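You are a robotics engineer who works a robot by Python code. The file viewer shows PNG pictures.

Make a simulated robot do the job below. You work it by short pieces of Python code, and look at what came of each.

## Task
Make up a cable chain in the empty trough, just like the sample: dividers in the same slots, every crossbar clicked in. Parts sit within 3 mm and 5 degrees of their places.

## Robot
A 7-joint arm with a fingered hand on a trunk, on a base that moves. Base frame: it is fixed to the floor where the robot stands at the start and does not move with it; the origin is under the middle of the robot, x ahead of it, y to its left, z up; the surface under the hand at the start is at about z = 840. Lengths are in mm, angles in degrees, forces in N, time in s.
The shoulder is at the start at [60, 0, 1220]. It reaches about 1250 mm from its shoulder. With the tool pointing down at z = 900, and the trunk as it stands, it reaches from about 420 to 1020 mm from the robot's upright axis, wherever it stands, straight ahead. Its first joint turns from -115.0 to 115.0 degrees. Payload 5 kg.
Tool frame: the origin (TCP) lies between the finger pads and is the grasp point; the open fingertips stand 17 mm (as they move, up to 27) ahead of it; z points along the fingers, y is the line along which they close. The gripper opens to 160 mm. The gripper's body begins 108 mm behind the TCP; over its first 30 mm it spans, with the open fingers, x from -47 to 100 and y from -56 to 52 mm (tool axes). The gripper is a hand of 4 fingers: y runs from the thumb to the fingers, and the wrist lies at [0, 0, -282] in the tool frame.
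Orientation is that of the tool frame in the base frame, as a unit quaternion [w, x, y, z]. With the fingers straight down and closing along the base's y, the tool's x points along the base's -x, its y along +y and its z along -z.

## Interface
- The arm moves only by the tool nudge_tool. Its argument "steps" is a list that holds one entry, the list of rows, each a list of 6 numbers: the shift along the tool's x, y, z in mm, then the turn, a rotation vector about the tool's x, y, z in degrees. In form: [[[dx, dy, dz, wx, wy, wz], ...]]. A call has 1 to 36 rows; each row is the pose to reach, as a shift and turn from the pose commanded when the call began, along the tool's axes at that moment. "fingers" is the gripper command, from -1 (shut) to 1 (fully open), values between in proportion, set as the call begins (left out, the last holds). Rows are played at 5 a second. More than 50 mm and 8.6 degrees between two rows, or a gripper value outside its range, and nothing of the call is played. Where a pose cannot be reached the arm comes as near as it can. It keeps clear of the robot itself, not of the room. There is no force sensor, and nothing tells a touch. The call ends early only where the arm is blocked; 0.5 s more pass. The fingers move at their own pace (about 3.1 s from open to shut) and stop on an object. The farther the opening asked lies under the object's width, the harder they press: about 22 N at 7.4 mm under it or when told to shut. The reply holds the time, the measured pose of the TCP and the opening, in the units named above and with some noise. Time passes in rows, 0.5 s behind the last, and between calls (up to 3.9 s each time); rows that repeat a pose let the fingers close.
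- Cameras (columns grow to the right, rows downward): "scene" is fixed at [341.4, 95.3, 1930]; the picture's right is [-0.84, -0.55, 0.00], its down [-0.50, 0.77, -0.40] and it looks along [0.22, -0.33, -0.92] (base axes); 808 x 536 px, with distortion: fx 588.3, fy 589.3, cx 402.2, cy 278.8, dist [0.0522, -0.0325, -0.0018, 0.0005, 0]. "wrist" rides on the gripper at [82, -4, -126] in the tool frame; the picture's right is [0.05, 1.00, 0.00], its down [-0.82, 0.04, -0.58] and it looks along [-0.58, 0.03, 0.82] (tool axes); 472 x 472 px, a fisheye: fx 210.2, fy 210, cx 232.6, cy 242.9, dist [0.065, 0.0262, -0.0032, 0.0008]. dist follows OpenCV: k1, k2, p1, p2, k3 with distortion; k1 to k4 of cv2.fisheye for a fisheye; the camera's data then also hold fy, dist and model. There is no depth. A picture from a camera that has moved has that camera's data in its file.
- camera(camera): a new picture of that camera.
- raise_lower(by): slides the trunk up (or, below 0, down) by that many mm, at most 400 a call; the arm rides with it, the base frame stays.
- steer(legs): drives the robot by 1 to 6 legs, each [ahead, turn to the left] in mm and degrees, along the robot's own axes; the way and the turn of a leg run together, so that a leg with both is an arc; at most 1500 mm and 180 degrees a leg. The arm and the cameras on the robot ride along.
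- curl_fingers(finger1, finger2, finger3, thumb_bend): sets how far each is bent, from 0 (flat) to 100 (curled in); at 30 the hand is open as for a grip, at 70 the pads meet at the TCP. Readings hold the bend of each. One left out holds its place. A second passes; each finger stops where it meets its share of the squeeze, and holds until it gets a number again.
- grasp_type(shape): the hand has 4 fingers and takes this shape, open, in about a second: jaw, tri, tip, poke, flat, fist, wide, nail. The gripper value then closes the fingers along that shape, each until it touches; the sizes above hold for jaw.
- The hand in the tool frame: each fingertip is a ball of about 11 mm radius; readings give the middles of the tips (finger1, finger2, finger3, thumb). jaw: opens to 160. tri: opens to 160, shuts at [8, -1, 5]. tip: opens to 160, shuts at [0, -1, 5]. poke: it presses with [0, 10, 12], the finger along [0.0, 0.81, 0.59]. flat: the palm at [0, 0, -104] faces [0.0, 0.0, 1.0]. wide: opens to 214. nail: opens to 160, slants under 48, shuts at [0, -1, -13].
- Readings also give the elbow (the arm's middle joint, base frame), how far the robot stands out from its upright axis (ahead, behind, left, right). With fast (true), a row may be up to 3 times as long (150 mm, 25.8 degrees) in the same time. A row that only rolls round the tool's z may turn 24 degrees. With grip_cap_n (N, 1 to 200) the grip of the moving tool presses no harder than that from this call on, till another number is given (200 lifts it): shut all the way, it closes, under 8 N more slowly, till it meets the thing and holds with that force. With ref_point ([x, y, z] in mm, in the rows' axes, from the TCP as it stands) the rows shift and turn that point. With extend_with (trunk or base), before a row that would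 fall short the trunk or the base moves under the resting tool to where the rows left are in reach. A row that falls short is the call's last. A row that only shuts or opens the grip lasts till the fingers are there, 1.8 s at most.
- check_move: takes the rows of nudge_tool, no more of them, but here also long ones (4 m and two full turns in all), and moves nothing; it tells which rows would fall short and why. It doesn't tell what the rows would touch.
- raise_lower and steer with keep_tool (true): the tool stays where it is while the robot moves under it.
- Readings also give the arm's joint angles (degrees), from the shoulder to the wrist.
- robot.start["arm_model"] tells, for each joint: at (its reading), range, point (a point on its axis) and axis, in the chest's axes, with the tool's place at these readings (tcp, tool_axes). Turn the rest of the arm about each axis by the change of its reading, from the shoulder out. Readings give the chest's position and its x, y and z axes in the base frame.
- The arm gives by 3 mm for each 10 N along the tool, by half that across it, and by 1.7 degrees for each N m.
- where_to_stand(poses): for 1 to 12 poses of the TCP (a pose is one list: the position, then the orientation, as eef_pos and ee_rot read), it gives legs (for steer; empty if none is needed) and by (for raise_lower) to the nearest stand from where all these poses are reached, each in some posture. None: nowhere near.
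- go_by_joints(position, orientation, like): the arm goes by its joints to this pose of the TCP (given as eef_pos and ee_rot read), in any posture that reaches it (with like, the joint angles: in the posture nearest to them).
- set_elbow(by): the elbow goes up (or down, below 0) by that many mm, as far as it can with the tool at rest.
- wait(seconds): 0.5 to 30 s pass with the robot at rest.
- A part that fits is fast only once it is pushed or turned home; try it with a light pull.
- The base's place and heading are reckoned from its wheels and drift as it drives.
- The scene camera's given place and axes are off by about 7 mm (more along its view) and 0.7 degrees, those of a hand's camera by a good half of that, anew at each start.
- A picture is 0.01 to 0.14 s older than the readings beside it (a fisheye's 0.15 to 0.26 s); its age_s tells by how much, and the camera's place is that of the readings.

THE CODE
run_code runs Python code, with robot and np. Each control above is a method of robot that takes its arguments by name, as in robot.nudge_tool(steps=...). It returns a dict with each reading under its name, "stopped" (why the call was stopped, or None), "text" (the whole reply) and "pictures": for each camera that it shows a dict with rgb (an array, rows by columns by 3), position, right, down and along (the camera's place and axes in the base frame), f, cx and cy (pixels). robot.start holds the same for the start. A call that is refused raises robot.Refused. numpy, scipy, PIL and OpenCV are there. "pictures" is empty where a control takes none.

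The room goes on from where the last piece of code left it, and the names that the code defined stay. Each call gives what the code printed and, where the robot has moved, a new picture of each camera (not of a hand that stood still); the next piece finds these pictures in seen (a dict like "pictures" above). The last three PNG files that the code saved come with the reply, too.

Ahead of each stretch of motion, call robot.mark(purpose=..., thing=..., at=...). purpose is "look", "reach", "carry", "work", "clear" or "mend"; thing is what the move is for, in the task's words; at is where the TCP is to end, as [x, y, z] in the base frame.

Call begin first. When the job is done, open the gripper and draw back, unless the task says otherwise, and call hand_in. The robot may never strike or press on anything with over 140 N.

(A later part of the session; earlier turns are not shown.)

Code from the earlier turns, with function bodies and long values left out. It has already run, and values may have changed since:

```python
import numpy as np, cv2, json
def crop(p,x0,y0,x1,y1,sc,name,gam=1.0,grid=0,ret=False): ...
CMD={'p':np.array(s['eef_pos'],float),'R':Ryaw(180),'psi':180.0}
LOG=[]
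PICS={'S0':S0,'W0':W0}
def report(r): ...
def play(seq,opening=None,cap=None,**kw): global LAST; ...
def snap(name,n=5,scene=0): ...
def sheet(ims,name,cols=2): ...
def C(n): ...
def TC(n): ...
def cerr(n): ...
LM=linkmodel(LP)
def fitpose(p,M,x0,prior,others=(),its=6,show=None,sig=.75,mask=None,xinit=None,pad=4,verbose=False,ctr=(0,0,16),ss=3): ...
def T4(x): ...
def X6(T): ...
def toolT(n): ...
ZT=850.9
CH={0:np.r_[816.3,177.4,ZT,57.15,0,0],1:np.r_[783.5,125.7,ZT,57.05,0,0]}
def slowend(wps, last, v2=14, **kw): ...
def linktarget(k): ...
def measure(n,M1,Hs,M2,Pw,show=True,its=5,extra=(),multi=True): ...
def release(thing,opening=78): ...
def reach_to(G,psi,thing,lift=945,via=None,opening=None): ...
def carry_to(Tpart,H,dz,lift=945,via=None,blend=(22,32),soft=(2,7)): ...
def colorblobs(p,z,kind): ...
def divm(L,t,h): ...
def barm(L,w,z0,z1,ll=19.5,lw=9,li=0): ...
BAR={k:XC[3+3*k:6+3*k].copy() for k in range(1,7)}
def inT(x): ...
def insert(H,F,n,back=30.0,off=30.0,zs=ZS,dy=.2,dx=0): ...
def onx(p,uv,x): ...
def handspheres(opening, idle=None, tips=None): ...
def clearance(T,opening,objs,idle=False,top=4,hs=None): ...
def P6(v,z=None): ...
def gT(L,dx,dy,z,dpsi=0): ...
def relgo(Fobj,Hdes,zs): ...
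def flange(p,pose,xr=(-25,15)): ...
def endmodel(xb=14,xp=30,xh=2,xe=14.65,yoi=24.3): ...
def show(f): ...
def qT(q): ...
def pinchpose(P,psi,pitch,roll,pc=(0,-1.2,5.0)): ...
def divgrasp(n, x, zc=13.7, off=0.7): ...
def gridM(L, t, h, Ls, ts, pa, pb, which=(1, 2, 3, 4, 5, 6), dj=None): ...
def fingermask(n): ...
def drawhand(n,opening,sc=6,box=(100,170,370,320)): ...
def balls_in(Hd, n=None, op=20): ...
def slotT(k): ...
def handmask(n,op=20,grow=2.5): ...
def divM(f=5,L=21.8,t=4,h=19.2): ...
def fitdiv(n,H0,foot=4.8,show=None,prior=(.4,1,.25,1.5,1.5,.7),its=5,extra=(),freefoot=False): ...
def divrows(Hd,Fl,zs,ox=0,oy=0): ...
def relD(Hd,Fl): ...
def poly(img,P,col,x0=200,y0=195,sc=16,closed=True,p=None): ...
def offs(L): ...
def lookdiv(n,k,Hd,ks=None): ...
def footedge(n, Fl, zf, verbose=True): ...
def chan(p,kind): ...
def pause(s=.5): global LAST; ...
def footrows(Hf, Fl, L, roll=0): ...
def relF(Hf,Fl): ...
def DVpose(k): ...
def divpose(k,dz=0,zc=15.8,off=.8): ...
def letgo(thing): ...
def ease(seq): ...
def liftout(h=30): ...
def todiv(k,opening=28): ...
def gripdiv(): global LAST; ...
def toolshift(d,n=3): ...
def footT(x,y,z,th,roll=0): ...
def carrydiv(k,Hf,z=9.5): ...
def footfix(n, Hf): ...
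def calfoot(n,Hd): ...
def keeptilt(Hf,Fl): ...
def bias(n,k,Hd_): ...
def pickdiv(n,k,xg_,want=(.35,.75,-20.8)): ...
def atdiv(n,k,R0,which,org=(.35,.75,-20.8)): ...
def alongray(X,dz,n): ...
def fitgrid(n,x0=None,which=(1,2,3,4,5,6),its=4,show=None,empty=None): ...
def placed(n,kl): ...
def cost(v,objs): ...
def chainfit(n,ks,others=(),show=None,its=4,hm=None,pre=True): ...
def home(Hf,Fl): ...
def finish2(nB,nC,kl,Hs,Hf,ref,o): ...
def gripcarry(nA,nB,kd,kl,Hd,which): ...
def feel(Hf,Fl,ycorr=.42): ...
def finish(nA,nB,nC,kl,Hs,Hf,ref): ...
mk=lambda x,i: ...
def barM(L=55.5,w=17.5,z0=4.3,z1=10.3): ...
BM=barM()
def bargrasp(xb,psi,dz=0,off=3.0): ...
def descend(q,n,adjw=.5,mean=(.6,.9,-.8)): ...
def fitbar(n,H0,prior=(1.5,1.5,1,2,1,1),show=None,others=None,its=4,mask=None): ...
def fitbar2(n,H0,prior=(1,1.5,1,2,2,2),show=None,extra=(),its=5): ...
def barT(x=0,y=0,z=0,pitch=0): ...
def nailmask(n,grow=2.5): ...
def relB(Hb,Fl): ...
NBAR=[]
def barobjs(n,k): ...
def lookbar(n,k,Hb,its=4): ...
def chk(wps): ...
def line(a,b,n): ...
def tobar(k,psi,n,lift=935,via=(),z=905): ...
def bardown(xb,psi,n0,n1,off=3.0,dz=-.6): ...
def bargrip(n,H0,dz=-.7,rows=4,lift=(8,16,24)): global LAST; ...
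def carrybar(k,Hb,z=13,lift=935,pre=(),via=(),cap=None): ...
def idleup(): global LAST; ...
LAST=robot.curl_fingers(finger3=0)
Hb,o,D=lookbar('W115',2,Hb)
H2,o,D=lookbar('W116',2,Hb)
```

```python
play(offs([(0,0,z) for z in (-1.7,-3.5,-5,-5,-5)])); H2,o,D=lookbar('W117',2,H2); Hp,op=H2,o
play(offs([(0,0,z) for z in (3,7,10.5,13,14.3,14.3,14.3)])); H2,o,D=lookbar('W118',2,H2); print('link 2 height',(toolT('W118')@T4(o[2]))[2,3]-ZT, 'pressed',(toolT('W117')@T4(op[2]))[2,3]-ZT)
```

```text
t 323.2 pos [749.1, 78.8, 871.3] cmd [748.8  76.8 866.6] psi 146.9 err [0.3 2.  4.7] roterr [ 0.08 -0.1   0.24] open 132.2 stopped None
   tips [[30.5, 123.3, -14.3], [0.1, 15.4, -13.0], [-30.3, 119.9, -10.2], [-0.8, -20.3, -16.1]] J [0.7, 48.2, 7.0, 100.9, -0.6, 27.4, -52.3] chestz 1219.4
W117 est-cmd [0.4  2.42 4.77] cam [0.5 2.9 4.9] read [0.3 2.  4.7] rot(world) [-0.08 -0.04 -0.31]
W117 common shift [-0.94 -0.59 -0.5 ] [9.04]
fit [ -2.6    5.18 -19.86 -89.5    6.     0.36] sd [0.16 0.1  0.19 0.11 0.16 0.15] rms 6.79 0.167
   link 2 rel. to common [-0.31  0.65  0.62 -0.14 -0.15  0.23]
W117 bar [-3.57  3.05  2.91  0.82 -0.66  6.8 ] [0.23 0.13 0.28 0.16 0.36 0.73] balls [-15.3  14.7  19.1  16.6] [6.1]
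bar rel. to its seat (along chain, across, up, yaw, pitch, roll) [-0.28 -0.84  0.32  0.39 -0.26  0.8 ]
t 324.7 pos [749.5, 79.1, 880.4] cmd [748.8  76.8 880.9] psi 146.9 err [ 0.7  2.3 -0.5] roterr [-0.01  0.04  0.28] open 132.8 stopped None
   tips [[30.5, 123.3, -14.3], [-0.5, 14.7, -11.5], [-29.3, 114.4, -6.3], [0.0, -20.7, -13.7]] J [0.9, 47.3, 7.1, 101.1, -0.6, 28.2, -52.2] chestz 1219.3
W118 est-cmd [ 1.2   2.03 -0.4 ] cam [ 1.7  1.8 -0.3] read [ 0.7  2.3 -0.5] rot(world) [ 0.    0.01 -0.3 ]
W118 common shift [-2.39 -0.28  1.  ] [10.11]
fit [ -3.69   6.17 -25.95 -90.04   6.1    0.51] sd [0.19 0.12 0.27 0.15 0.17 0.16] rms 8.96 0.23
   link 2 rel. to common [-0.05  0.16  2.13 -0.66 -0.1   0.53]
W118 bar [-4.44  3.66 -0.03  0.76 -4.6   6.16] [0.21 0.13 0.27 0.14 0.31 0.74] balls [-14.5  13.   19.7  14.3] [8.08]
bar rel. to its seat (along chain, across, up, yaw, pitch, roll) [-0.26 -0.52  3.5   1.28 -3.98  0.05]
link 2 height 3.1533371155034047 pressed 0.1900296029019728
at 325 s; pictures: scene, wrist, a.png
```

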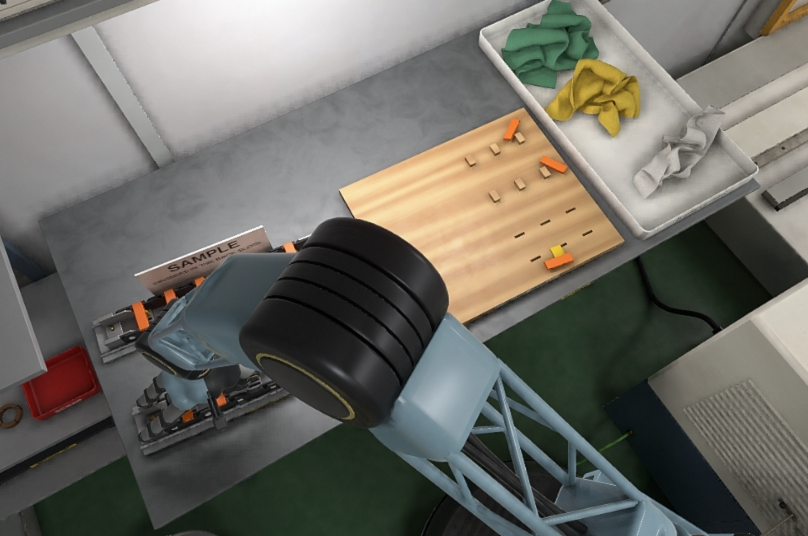

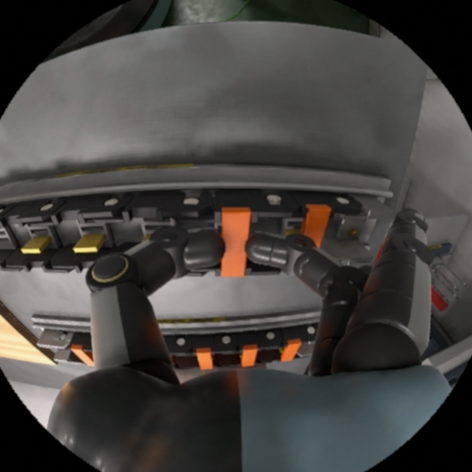

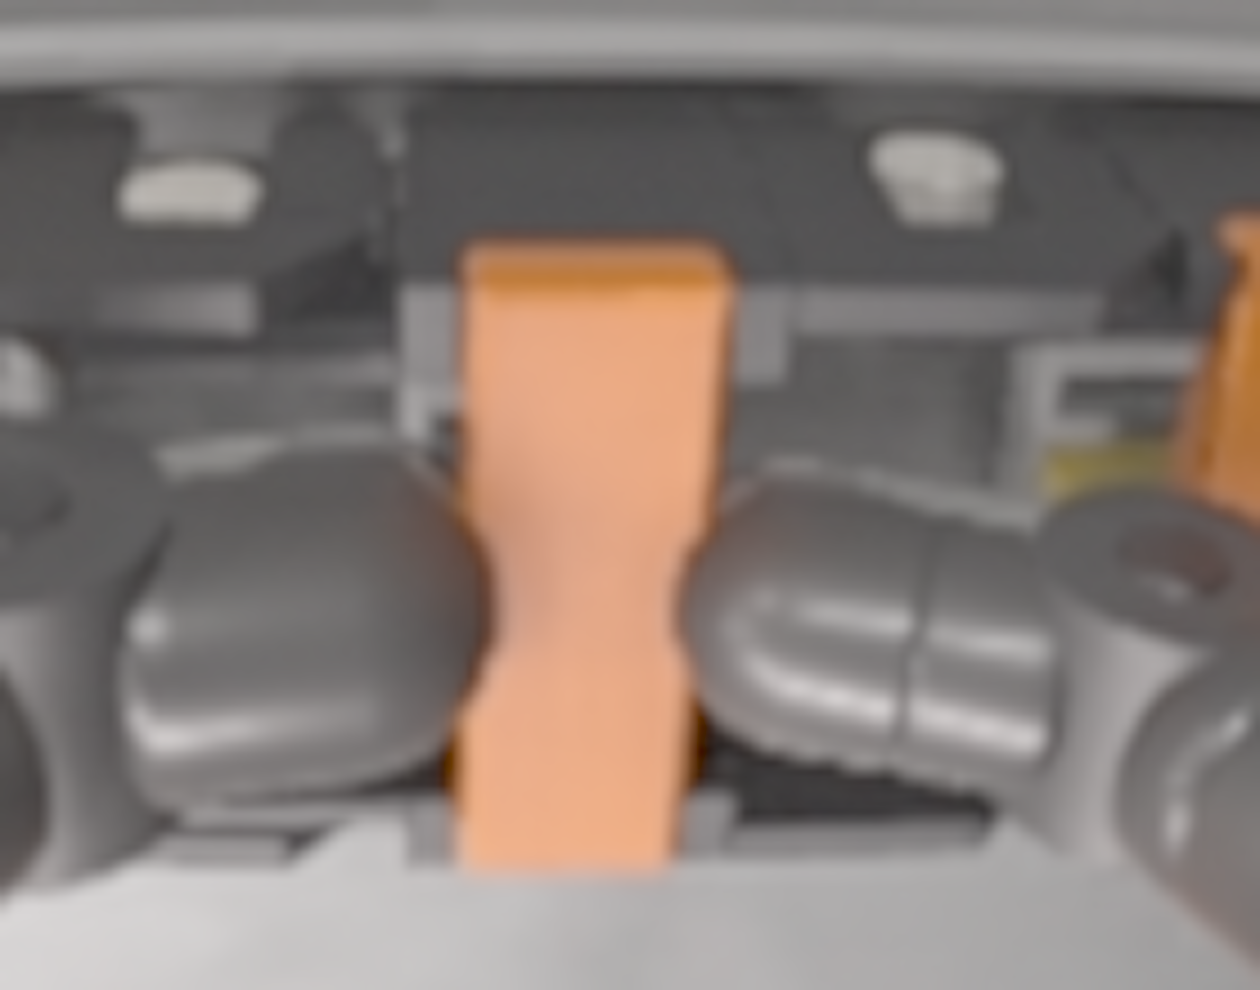

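```python
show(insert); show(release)
for q,r in LOG:
    if r['time']<170:
        e=r['eef_pos'][2]-q[2]
        if e>1.5: print(r['time'],np.round(q[:4],1),round(e,1))
ims=[crop(C(n),130,170,370,290,5.5,None,gam=.5,ret=True) for n in ('W106','W108','W117','W118')]; sheet(ims,'a.png',1)
```

```text
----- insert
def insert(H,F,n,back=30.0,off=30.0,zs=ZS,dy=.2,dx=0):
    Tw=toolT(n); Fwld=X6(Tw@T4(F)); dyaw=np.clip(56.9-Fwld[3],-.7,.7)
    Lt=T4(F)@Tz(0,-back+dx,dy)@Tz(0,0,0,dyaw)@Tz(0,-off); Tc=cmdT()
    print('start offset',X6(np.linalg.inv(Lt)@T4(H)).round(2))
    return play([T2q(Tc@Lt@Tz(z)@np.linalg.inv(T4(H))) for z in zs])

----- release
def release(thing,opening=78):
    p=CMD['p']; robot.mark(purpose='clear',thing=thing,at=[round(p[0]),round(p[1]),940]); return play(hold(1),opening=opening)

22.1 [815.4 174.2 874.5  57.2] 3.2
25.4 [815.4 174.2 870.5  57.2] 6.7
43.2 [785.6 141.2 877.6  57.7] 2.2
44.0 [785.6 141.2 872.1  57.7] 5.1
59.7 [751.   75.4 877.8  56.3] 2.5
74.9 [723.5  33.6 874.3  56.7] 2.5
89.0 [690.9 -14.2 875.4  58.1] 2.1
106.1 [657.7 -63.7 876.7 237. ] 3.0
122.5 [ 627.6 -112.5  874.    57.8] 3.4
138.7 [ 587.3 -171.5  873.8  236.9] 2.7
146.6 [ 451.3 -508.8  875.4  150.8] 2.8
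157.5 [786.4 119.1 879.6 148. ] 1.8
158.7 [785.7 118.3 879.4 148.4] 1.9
at 325 s; pictures: none, as the robot has not moved
```

```python
ims=[crop(C(n),130,170,370,290,5.5,None,gam=.5,ret=True) for n in ('W106','W108','W117','W118')]; sheet(ims,'c.png',1)
for n in ['W104','W105','W106','W107','W108','W109']: print(n,PICS[n]['cmd']['p'].round(1),PICS[n]['read']['time'])
for q,r in LOG:
    if r['time']<142: print(r['time'],np.round(q[:4],1),round(r['eef_pos'][2]-q[2],1),r['opening'])
```

```text
W104 [780.5 128.5 884.9] 281.9
W105 [780.3 128.5 871.6] 283.6
W106 [780.1 128.7 866.6] 284.7
W107 [780.1 128.7 876.9] 286.0
W108 [780.1 128.7 880.9] 286.9
W109 [780.1 128.7 905.4] 290.3
3.4 [ 505. -562.  990.  118.] -1.3 92.7
6.4 [ 625. -508.  955.   38.] -1.0 92.7
9.2 [ 766. -459.  935.  -43.] -0.3 92.7
10.6 [ 753.  -457.7  886.4  -42.5] -0.4 76.1
12.1 [ 753.  -457.7  886.4  -42.5] -0.8 49.8
15.3 [787.3 -43.  965.  -25. ] -1.4 49.8
18.2 [803.3 162.3 917.   57. ] 0.2 49.8
19.7 [815.3 173.9 897.1  57.1] -1.2 49.8
21.2 [815.4 174.2 879.5  57.2] 0.3 49.8
22.1 [815.4 174.2 874.5  57.2] 3.2 49.8
23.2 [815.4 174.2 883.   57.2] -1.3 49.8
25.4 [815.4 174.2 870.5  57.2] 6.7 50.0
26.5 [815.4 174.2 880.7  57.2] -1.2 50.0
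27.0 [815.4 174.2 876.5  57.2] 1.0 50.0
28.6 [815.4 174.2 876.5  57.2] -0.8 75.1
32.5 [ 693.6 -368.4  922.    68.9] 0.8 75.3
33.9 [ 691.8 -372.1  886.3   68.8] -0.1 75.3
38.7 [777.7 128.4 919.1  57. ] -1.1 146.7
40.0 [785.8 142.1 917.   57.7] -1.9 146.7
41.4 [785.7 140.3 905.7  57.8] -1.3 146.7
43.2 [785.6 141.2 877.6  57.7] 2.2 146.7
44.0 [785.6 141.2 872.1  57.7] 5.1 146.6
45.0 [785.6 141.2 883.1  57.7] -0.3 146.9
46.3 [785.6 141.2 876.1  57.7] 1.5 146.9
48.0 [785.6 141.2 876.1  57.7] 0.5 82.4
52.3 [ 534.6 -349.6  884.5   60.8] 0.1 78.2
53.8 [ 534.6 -349.6  884.5   60.8] -0.1 51.5
57.5 [751.7  74.5 913.4  56.8] -1.7 51.2
59.7 [751.   75.4 877.8  56.3] 2.5 51.3
61.4 [751.   75.4 877.8  56.3] 1.1 76.7
66.3 [ 596.3 -477.5  886.   172.5] -1.5 76.7
68.0 [ 596.3 -477.5  886.   172.5] -1.9 51.1
72.7 [723.4  33.6 919.1  56.9] -0.3 51.0
74.9 [723.5  33.6 874.3  56.7] 2.5 51.0
76.6 [723.5  33.6 874.3  56.7] -1.4 76.4
80.9 [ 444.5 -441.9  886.5  -31.6] -2.1 76.3
82.6 [ 444.5 -441.9  886.5  -31.6] -2.0 51.1
86.7 [691.9 -14.6 918.9  58. ] 0.0 50.4
89.0 [690.9 -14.2 875.4  58.1] 2.1 50.9
90.7 [690.9 -14.2 875.4  58.1] 0.5 71.7
95.2 [ 558.4 -620.9  914.5   69.3] -0.4 63.3
96.5 [ 557.5 -621.2  888.3   69.5] -2.0 63.3
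98.0 [ 557.5 -621.2  888.3   69.5] -2.0 51.4
103.8 [656.9 -64.1 920.5 236.8] -0.3 51.2
106.1 [657.7 -63.7 876.7 237. ] 3.0 51.9
107.8 [657.7 -63.7 876.7 237. ] -0.4 72.6
113.4 [ 485.9 -565.1  914.7   75.3] -1.2 65.5
114.8 [ 484.  -563.2  887.4   75.1] -2.0 65.5
116.3 [ 484.  -563.2  887.4   75.1] -2.0 51.4
120.3 [ 627.3 -112.6  920.1   58.2] -0.2 50.8
122.5 [ 627.6 -112.5  874.    57.8] 3.4 51.1
124.2 [ 627.6 -112.5  874.    57.8] 0.7 74.1
128.0 [ 696.5 -549.8  886.5   45.6] -2.1 74.0
130.1 [ 696.5 -549.8  886.5   45.6] -2.2 49.5
136.5 [ 586.4 -171.6  918.9  236.6] 0.6 49.5
138.7 [ 587.3 -171.5  873.8  236.9] 2.7 49.4
141.7 [ 587.3 -171.5  922.   236.9] 0.8 70.4
at 325 s; pictures: none, as the robot has not moved
```

```python
sheet(ims[:2],'a.png',1); sheet(ims[2:],'b.png',1); import os; print(os.getcwd())
```

```text
/workdir/runs/start0
at 325 s; pictures: a.png, b.png
```

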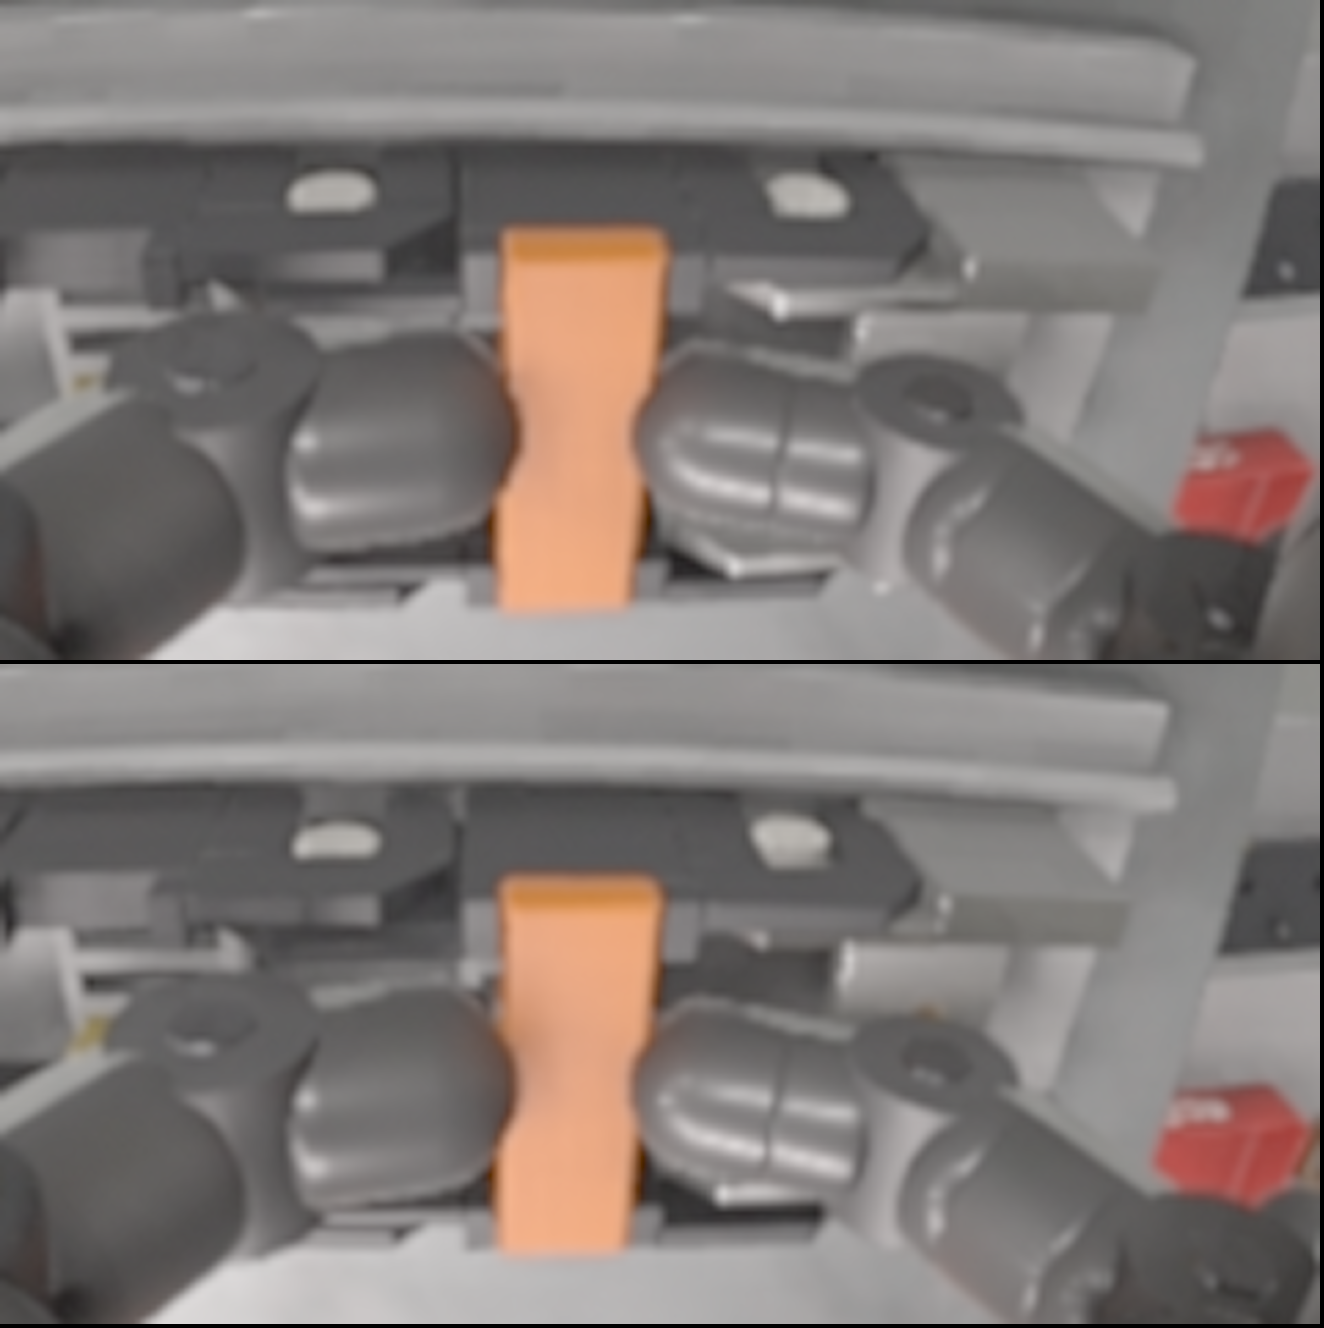

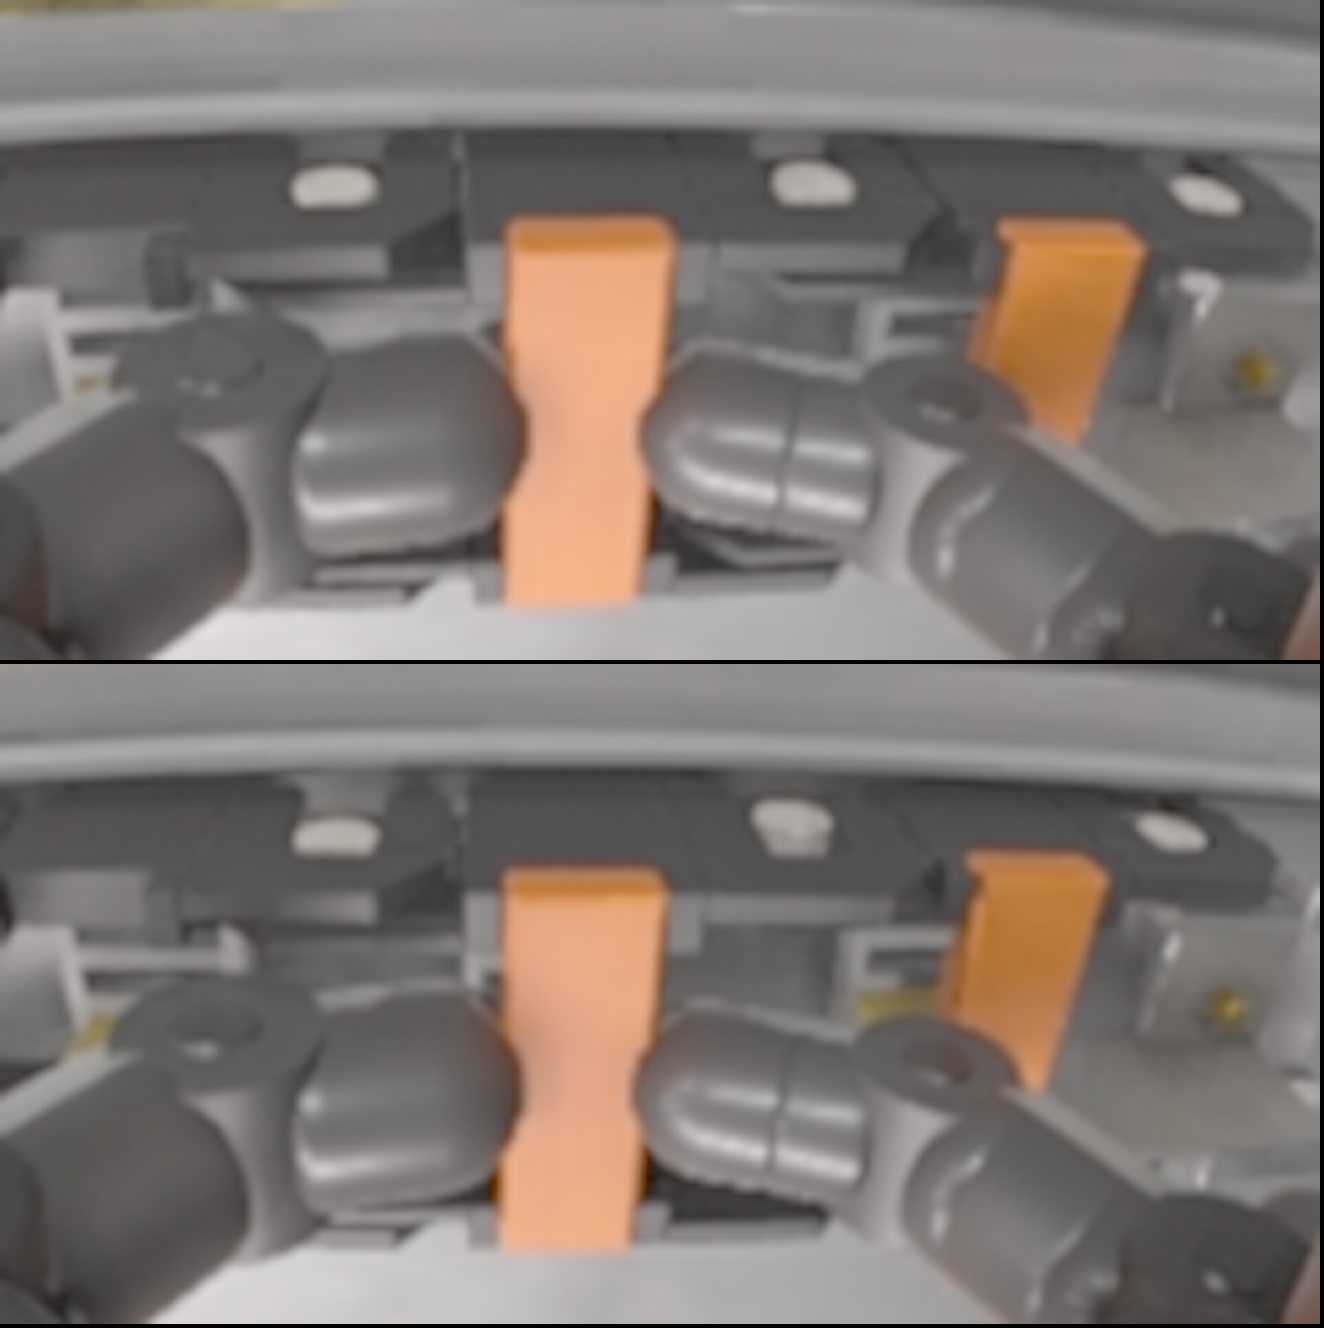

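```python
def setdown(k,n,dz):
    play(offs([(0,0,dz*f) for f in (.25,.6,.88,1,1)]))
    robot.mark(purpose='clear',thing='crossbar',at=[round(float(v),1) for v in CMD['p']+[0,0,32]])
    play(offs([(0,0,z) for z in (.6,1.5,5,16,28,32,32)]),opening=28,cap=20); NBAR.append(k); print(LAST['bend'])
    snap(n,8); cerr(n); sh=[]; Ti=np.linalg.inv(toolT(n)); B0=X6(Ti@T4(np.array(CH[k],float))@barT())
    o=chainfit(n,(k,k+1),others=[(BM,B0)]+barobjs(n,k),hm=nailmask(n))
    B0=X6(T4(o[k])@barT()); B1=fitpose(TC(n),BM,B0,[1,1,1,1,1,1],others=[(LM,o[k])],its=4,mask=nailmask(n),ctr=(0,0,7)); relB(B1,o[k])
    crop(C(n),110,160,370,290,5,'a.png',gam=.5); return o
o=setdown(2,'W119',-7.7)
```

```text
t 325.9 pos [748.7, 78.2, 874.8] cmd [748.8  76.8 873.2] psi 146.9 err [-0.1  1.4  1.6] roterr [-0.29 -0.11  0.17] open 132.7 stopped None
   tips [[30.5, 123.3, -14.3], [-0.5, 14.7, -11.5], [-28.7, 113.3, -4.7], [0.1, -21.4, -15.0]] J [1.1, 47.7, 7.4, 101.2, -0.6, 27.2, -52.5] chestz 1219.4
t 328.6 pos [749.0, 76.7, 903.9] cmd [748.8  76.8 905.2] psi 146.9 err [ 0.2 -0.1 -1.3] roterr [0.11 0.01 0.25] open 28.0 stopped None
   tips [[29.8, 121.7, -12.2], [0.7, 23.3, -11.6], [-30.7, 123.0, -13.1], [-0.9, -26.7, -13.8]] J [1.1, 45.1, 7.4, 101.4, -0.7, 30.0, -52.1] chestz 1219.3
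[3.0, 68.0, 2.0, 53.0]
W119 est-cmd [ 0.35  1.29 -1.04] cam [ 0.5  2.7 -0.8] read [ 0.2 -0.1 -1.3] rot(world) [-0.08  0.07 -0.28]
W119 common shift [-1.8   0.32 -0.44] [8.25]
fit [ -2.99   8.56 -51.95 -89.39   6.05   0.12] sd [0.19 0.1  0.35 0.13 0.18 0.16] rms 6.44 0.176
   link 2 rel. to common [-0.35  0.57  1.18  0.   -0.05  0.07]
fit [ -3.37  68.54 -45.84 -89.4    6.27   0.37] sd [0.17 0.17 0.35 0.13 0.15 0.14] rms 6.28 0.167
   link 3 rel. to common [ 0.29  0.69  0.89 -0.19  0.18  0.33]
fit [ -3.56   6.12 -29.75   1.26  -0.67   6.47] sd [0.4  0.13 0.6  0.22 0.53 0.87] rms 7.53 0.208
bar rel. to its seat (along chain, across, up, yaw, pitch, roll) [ 0.08 -0.55 -0.21  0.72 -0.48  0.43]
at 329 s; pictures: scene, wrist, a.png
```

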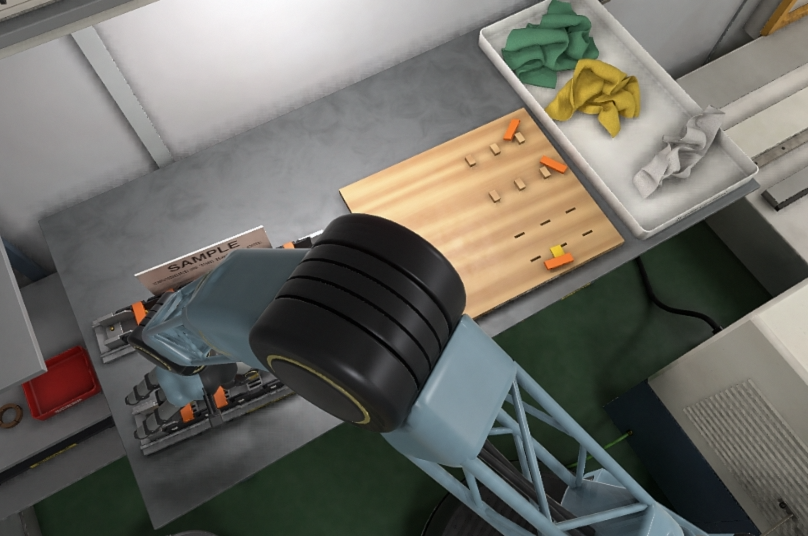

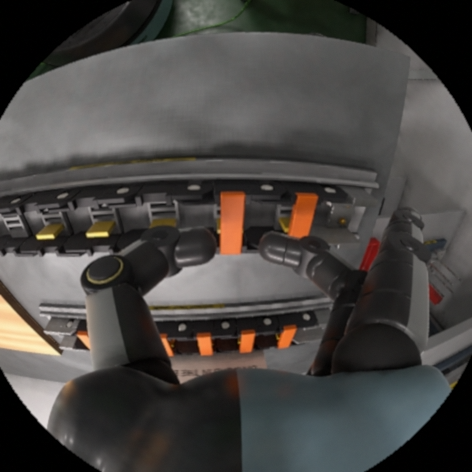

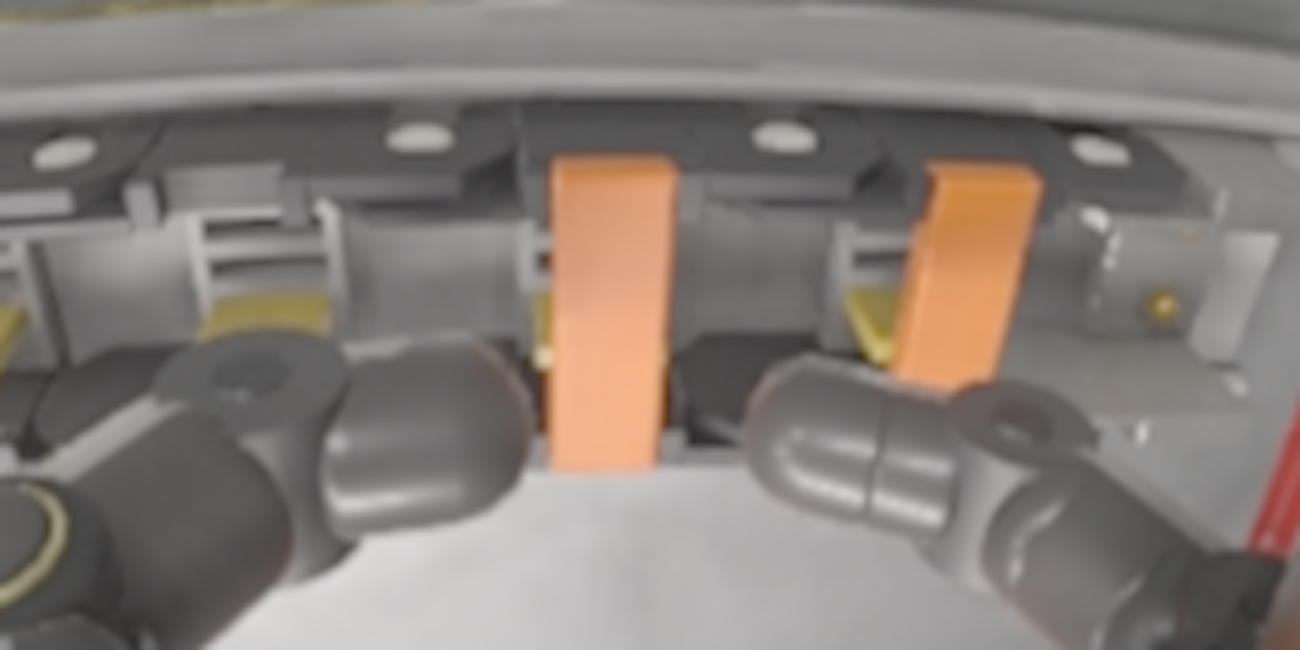

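```python
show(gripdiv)
xb=tobar(2,BAR[2][2]-180,'W120')
```

```text
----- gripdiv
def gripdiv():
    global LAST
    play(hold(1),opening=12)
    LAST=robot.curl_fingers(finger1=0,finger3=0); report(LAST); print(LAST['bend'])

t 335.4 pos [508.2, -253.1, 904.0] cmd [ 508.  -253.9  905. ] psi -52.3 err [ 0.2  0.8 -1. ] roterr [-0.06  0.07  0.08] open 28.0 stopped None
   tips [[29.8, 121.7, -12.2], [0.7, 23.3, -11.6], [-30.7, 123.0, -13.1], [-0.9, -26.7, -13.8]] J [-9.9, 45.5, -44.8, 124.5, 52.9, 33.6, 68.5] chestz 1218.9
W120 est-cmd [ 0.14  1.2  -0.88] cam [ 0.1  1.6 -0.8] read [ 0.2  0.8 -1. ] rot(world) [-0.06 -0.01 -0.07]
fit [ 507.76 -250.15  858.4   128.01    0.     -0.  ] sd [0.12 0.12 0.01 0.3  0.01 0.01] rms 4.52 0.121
at 335 s; pictures: scene, wrist, a.png
```

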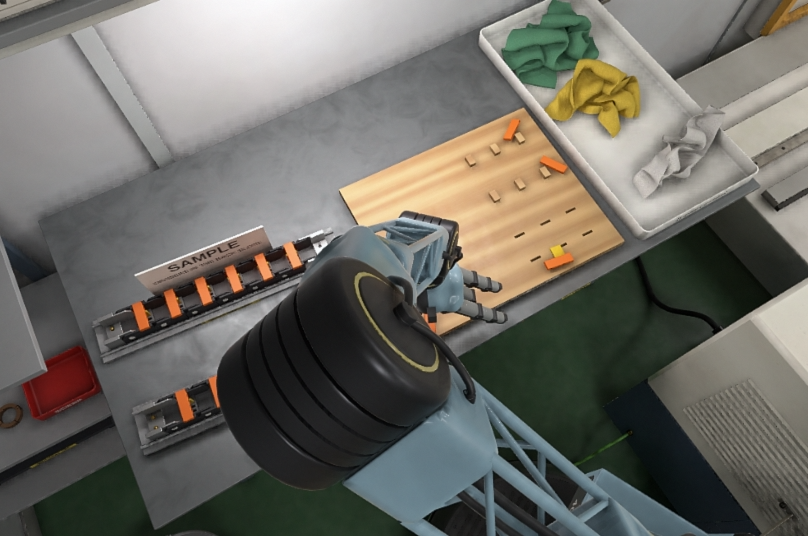

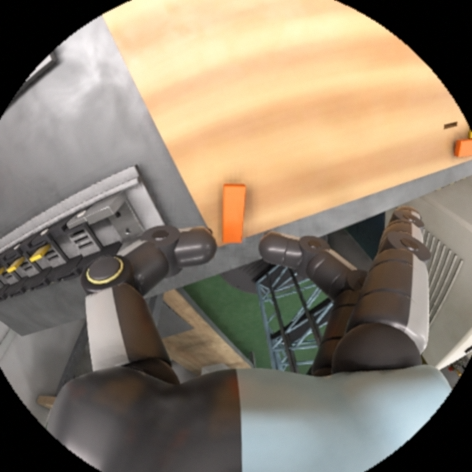

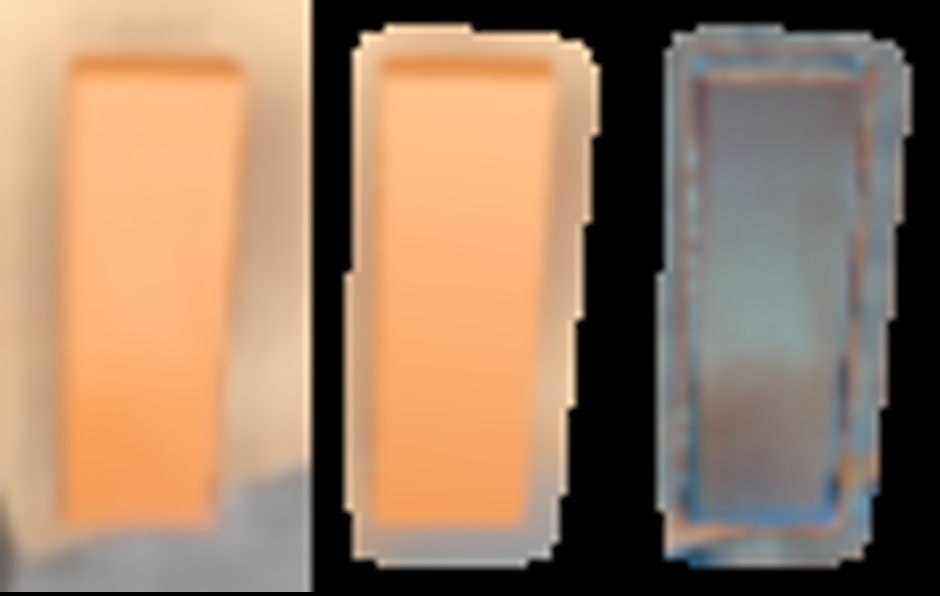

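```python
H=bardown(xb,xb[3]-180,'W120','W121')
```

```text
t 337.1 pos [509.5, -253.4, 859.0] cmd [ 508.2 -254.4  859.1] psi -52.0 err [ 1.3  1.  -0.1] roterr [-0.06  0.04  0.37] open 28.0 stopped None
   tips [[29.8, 121.7, -12.2], [0.7, 23.3, -11.6], [-30.7, 123.0, -13.1], [-0.9, -26.7, -13.8]] J [-5.8, 49.1, -39.3, 123.7, 57.6, 29.7, 64.9] chestz 1218.9
W121 est-cmd [ 0.96  1.42 -0.38] cam [ 0.6  1.9 -0.7] read [ 1.3  1.  -0.1] rot(world) [ 0.01 -0.01 -0.32]
expected [-3.08  0.62 -0.24  0.32 -0.03  4.49]
W121 bar [-3.48  1.65 -0.88  0.11  0.04  4.56] [0.22 0.07 0.3  0.15 0.21 0.28] balls [-23.3  11.6  26.7  13.8] [4.29]
at 337 s; pictures: scene, wrist, a.png
```

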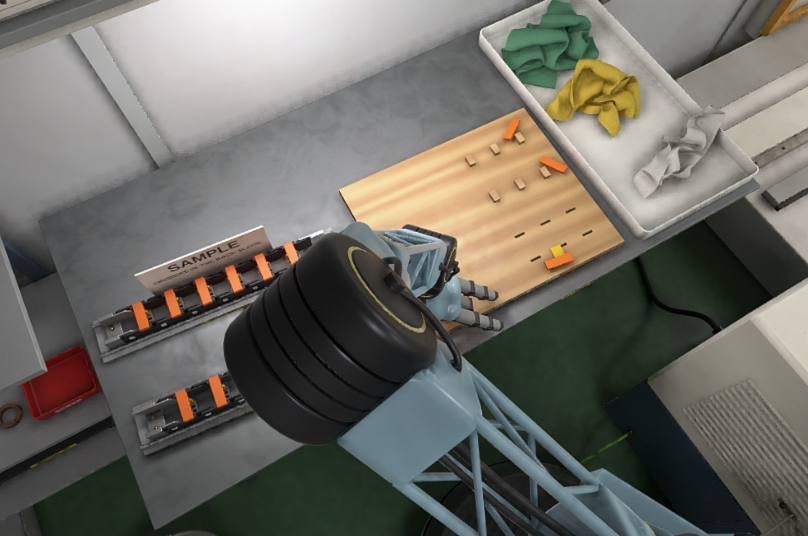

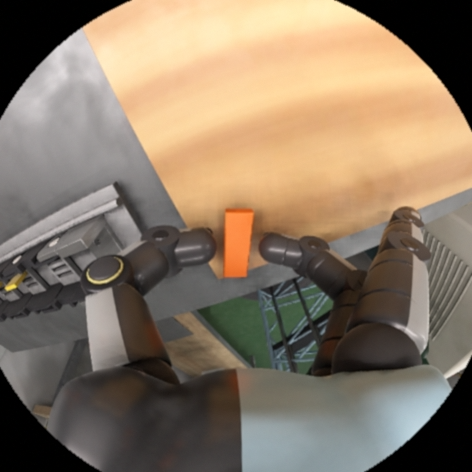

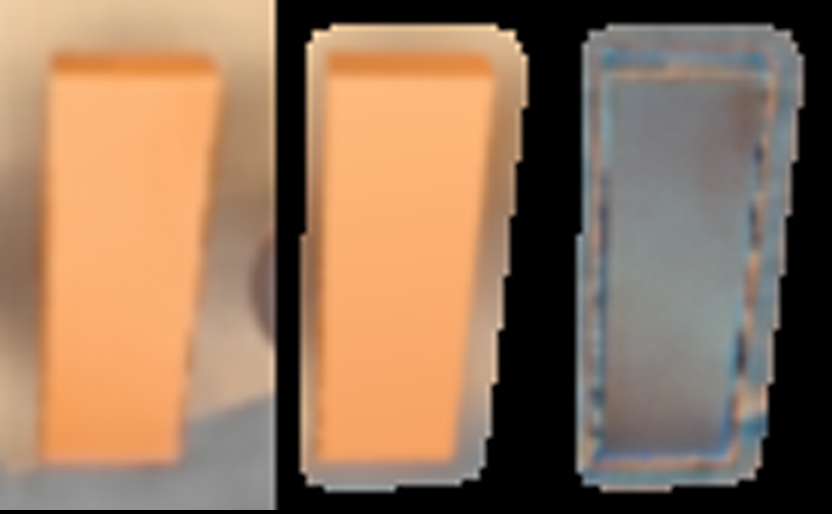

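```python
def bargrip(n,H0,dz=-.9,cap=7):
    global LAST
    play(offs([(0,0,dz*f) for f in (.6,.85,1)]),opening=0,cap=cap); print(LAST['bend'])
    if LAST['opening']>14: pause(.5); print(LAST['bend'])
    idleup()
    snap(n,8); sh=[]; H=fitbar2(n,H0,show=sh,prior=(1.5,2,1,2,2,2)); sheet(sh,'a.png',1); return H
Hb=bargrip('W122',np.array([-3.4,3.4,0,0,-.1,5.8]))
```

```text
t 338.8 pos [509.3, -253.6, 857.7] cmd [ 508.2 -254.4  858.2] psi -52.0 err [ 1.1  0.8 -0.5] roterr [-0.06  0.04  0.37] open 12.4 stopped None
   tips [[29.1, 107.2, -2.2], [-0.2, 15.7, -12.2], [-29.2, 108.1, -1.4], [0.5, -20.2, -13.2]] J [-5.8, 49.2, -39.3, 123.6, 57.6, 29.6, 64.9] chestz 1219.0
[15.0, 73.0, 15.0, 57.0]
t 339.6 pos [509.3, -253.5, 857.8] cmd [ 508.2 -254.4  858.2] psi -52.0 err [ 1.1  0.9 -0.4] roterr [-0.22  0.24  0.43] open 115.4 stopped None
   tips [[30.0, 105.2, 0.4], [-0.2, 15.7, -12.2], [-29.8, 111.8, -3.3], [0.5, -20.2, -13.2]] J [-6.0, 49.3, -39.4, 123.6, 57.5, 29.5, 65.2] chestz 1218.9
[16.0, 73.0, 12.0, 57.0]
W122 bar [-3.77  2.97  0.27  0.3   0.31  5.9 ] [0.22 0.14 0.29 0.18 0.29 0.79] balls [-15.1  13.1  19.2  15.1] [5.46]
at 340 s; pictures: scene, wrist, a.png
```

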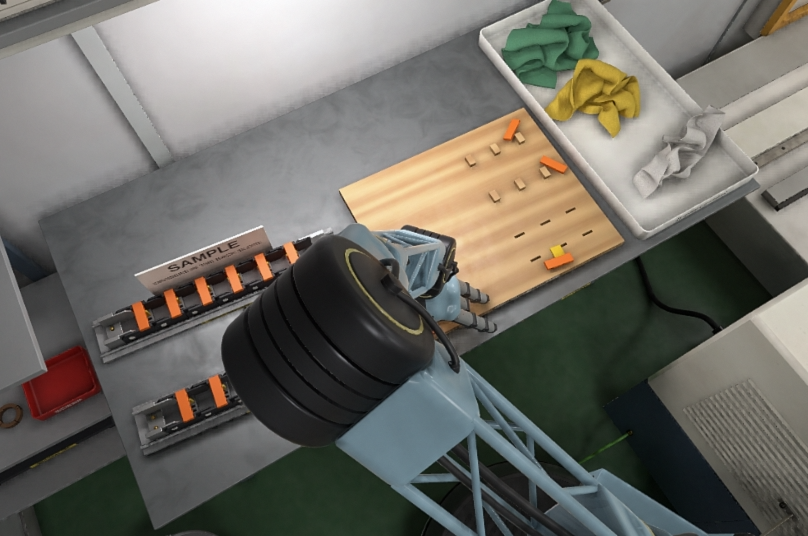

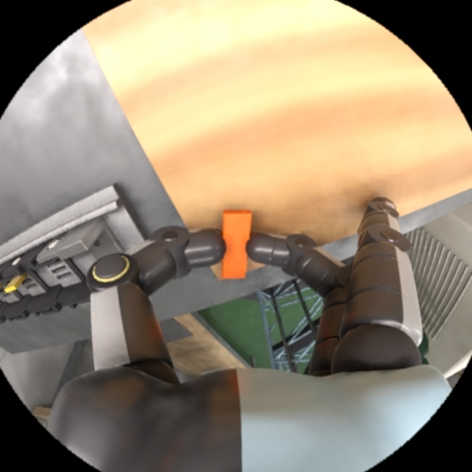

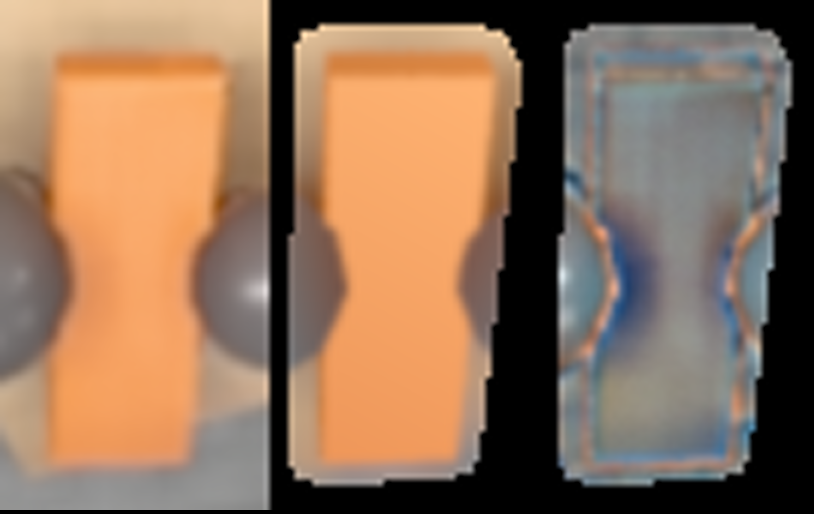

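```python
def overlink(k,Hb,n,pre=(3,9,17),via=(),lift=935):
    carrybar(k,Hb,z=22,pre=pre,cap=9,via=via,lift=lift); print(LAST['bend'])
    for _ in range(3):
        if max(LAST['bend'][0],LAST['bend'][2])>3: idleup()
    snap(n,8); cerr(n); sh=[]
    o=chainfit(n,(k,),others=[(BM,Hb)]+barobjs(n,k),hm=nailmask(n),show=sh)
    Hb=fitbar2(n,Hb,extra=[(LM,o[k])],show=sh); D=relB(Hb,o[k]); sheet(sh,'a.png',1); return Hb,o,D
Hb,o,D=overlink(3,Hb,'W123')
```

```text
t 346.9 pos [715.7, 26.7, 894.9] cmd [714.1  26.6 896.1] psi 147.1 err [ 1.6  0.1 -1.2] roterr [-0.34 -0.07  0.02] open 124.5 stopped None
   tips [[29.3, 116.2, -7.3], [-0.2, 15.7, -12.2], [-30.3, 118.1, -8.9], [0.5, -20.2, -13.2]] J [6.4, 43.4, 8.5, 107.3, -1.5, 26.2, -56.1] chestz 1218.5
t 347.2 pos [715.7, 26.9, 894.8] cmd [714.1  26.6 896.1] psi 147.1 err [ 1.6  0.3 -1.3] roterr [-0.41 -0.29  0.04] open 124.5 stopped None
   tips [[29.3, 116.2, -7.3], [-0.2, 15.7, -12.2], [-30.3, 118.1, -8.9], [0.5, -20.2, -13.2]] J [6.4, 43.4, 8.5, 107.3, -1.5, 26.1, -56.1] chestz 1218.5
[9.0, 73.0, 8.0, 57.0]
t 348.1 pos [715.9, 26.8, 894.4] cmd [714.1  26.6 896.1] psi 147.1 err [ 1.8  0.2 -1.7] roterr [ 0.02 -0.07  0.16] open 124.6 stopped None
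   tips [[29.3, 116.2, -7.3], [-0.2, 15.7, -12.2], [-30.7, 125.1, -14.8], [0.5, -20.2, -13.2]] J [6.0, 43.5, 8.2, 107.0, -1.6, 26.7, -55.8] chestz 1218.5
[8.0, 73.0, 2.0, 57.0]
t 349.0 pos [715.6, 28.4, 896.5] cmd [714.1  26.6 896.1] psi 147.1 err [1.5 1.8 0.4] roterr [ 0.02 -0.07  0.16] open 118.3 stopped None
   tips [[30.1, 108.6, -1.8], [-0.2, 15.7, -12.2], [-30.7, 125.1, -14.8], [0.5, -20.2, -13.2]] J [6.0, 43.5, 8.2, 107.0, -1.6, 26.7, -55.8] chestz 1218.5
[14.0, 73.0, 0.0, 57.0]
t 349.9 pos [715.6, 28.4, 896.5] cmd [714.1  26.6 896.1] psi 147.1 err [1.5 1.8 0.4] roterr [ 0.02 -0.07  0.16] open 114.9 stopped None
   tips [[29.9, 105.1, 0.2], [-0.2, 15.7, -12.2], [-30.5, 125.9, -16.2], [0.5, -20.2, -13.2]] J [6.0, 43.5, 8.2, 107.0, -1.6, 26.7, -55.8] chestz 1218.5
[17.0, 73.0, 0.0, 57.0]
W123 est-cmd [ 1.93  2.04 -0.4 ] cam [ 2.4  2.3 -1.2] read [1.5 1.8 0.4] rot(world) [-0.13  0.01 -0.11]
W123 common shift [-1.52  1.01  1.09] [8.52]
fit [ -3.27   7.74 -43.67 -89.92   5.85   0.08] sd [0.22 0.13 0.46 0.14 0.18 0.16] rms 5.37 0.138
   link 3 rel. to common [ 1.61  0.79 -0.4  -0.29  0.07  0.01]
W123 bar [-3.66  3.15 -0.07  0.26 -1.03  5.74] [0.22 0.13 0.26 0.21 0.31 0.81] balls [-15.   13.   19.2  14.4] [8.22]
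bar rel. to its seat (along chain, across, up, yaw, pitch, roll) [ 0.12 -0.33 21.29  0.28 -0.92 -0.12]
at 350 s; pictures: scene, wrist, a.png
```

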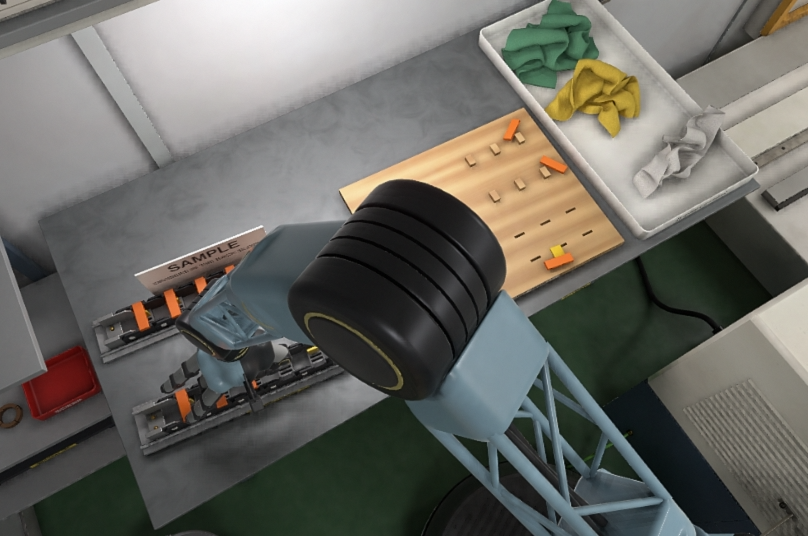

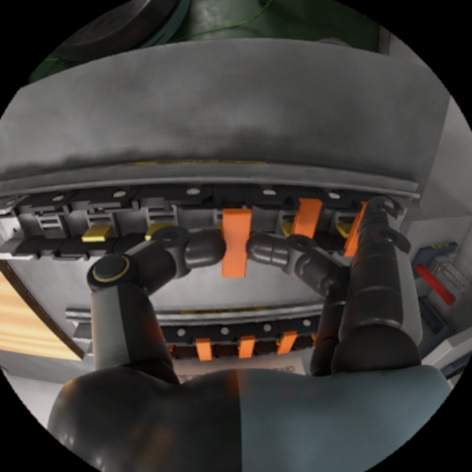

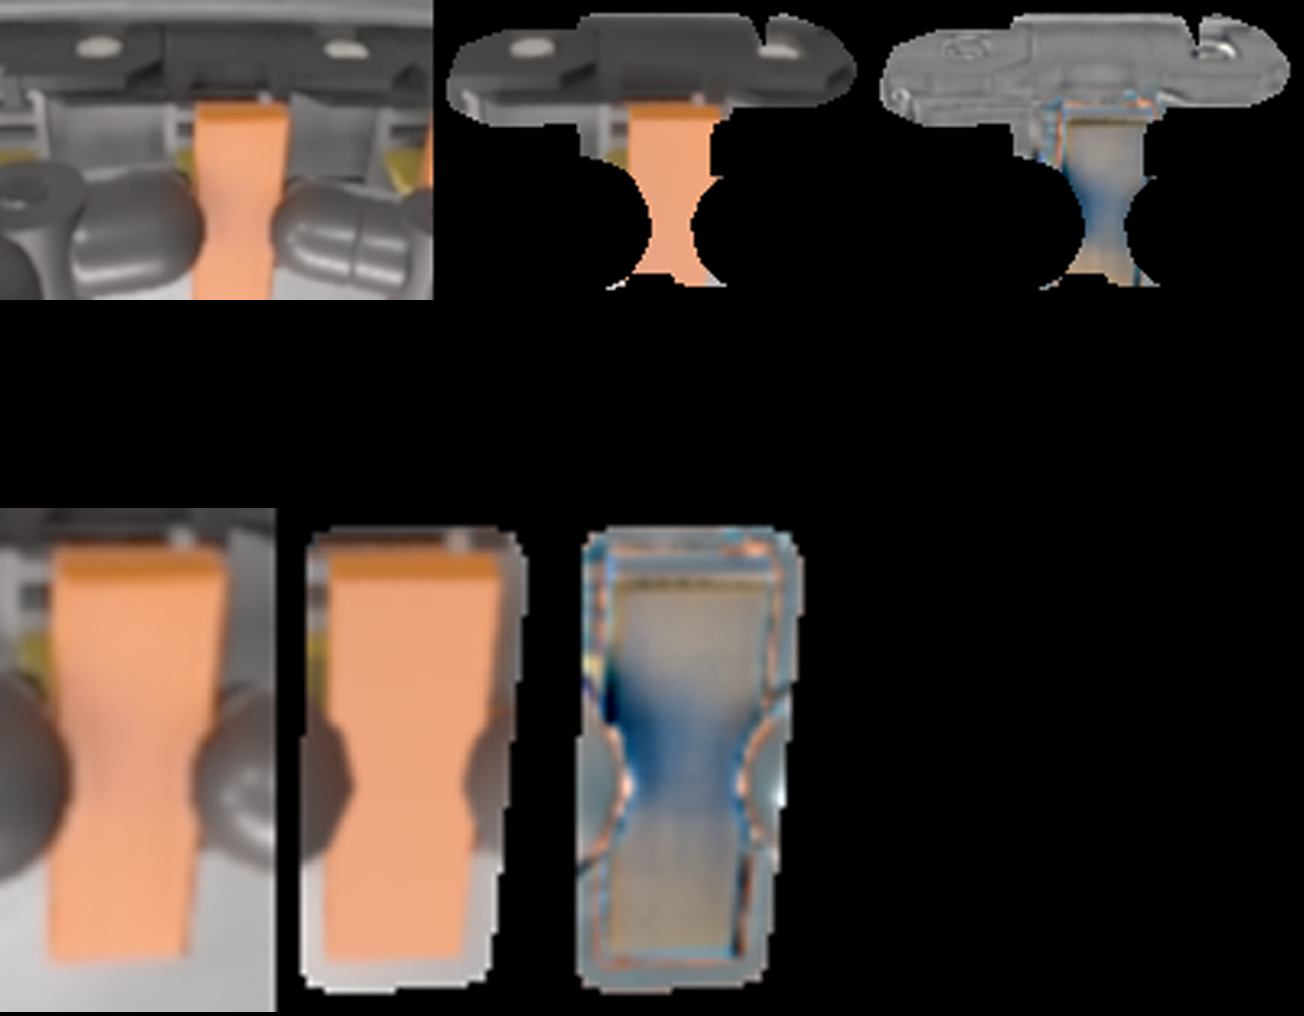

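```python
def idleup():
    global LAST
    b=LAST['bend']; kw={'finger1':0} if b[0]>=b[2] else {'finger3':0}
    LAST=robot.curl_fingers(**kw); print(LAST['time'],kw,LAST['bend'],LAST['fingertips'])
idleup()
```

```text
350.8 {'finger1': 0} [17.0, 73.0, 0.0, 57.0] [[29.9, 105.1, 0.2], [-0.2, 15.7, -12.2], [-30.5, 125.9, -16.2], [0.5, -20.2, -13.2]]
at 351 s; pictures: scene, wrist
```

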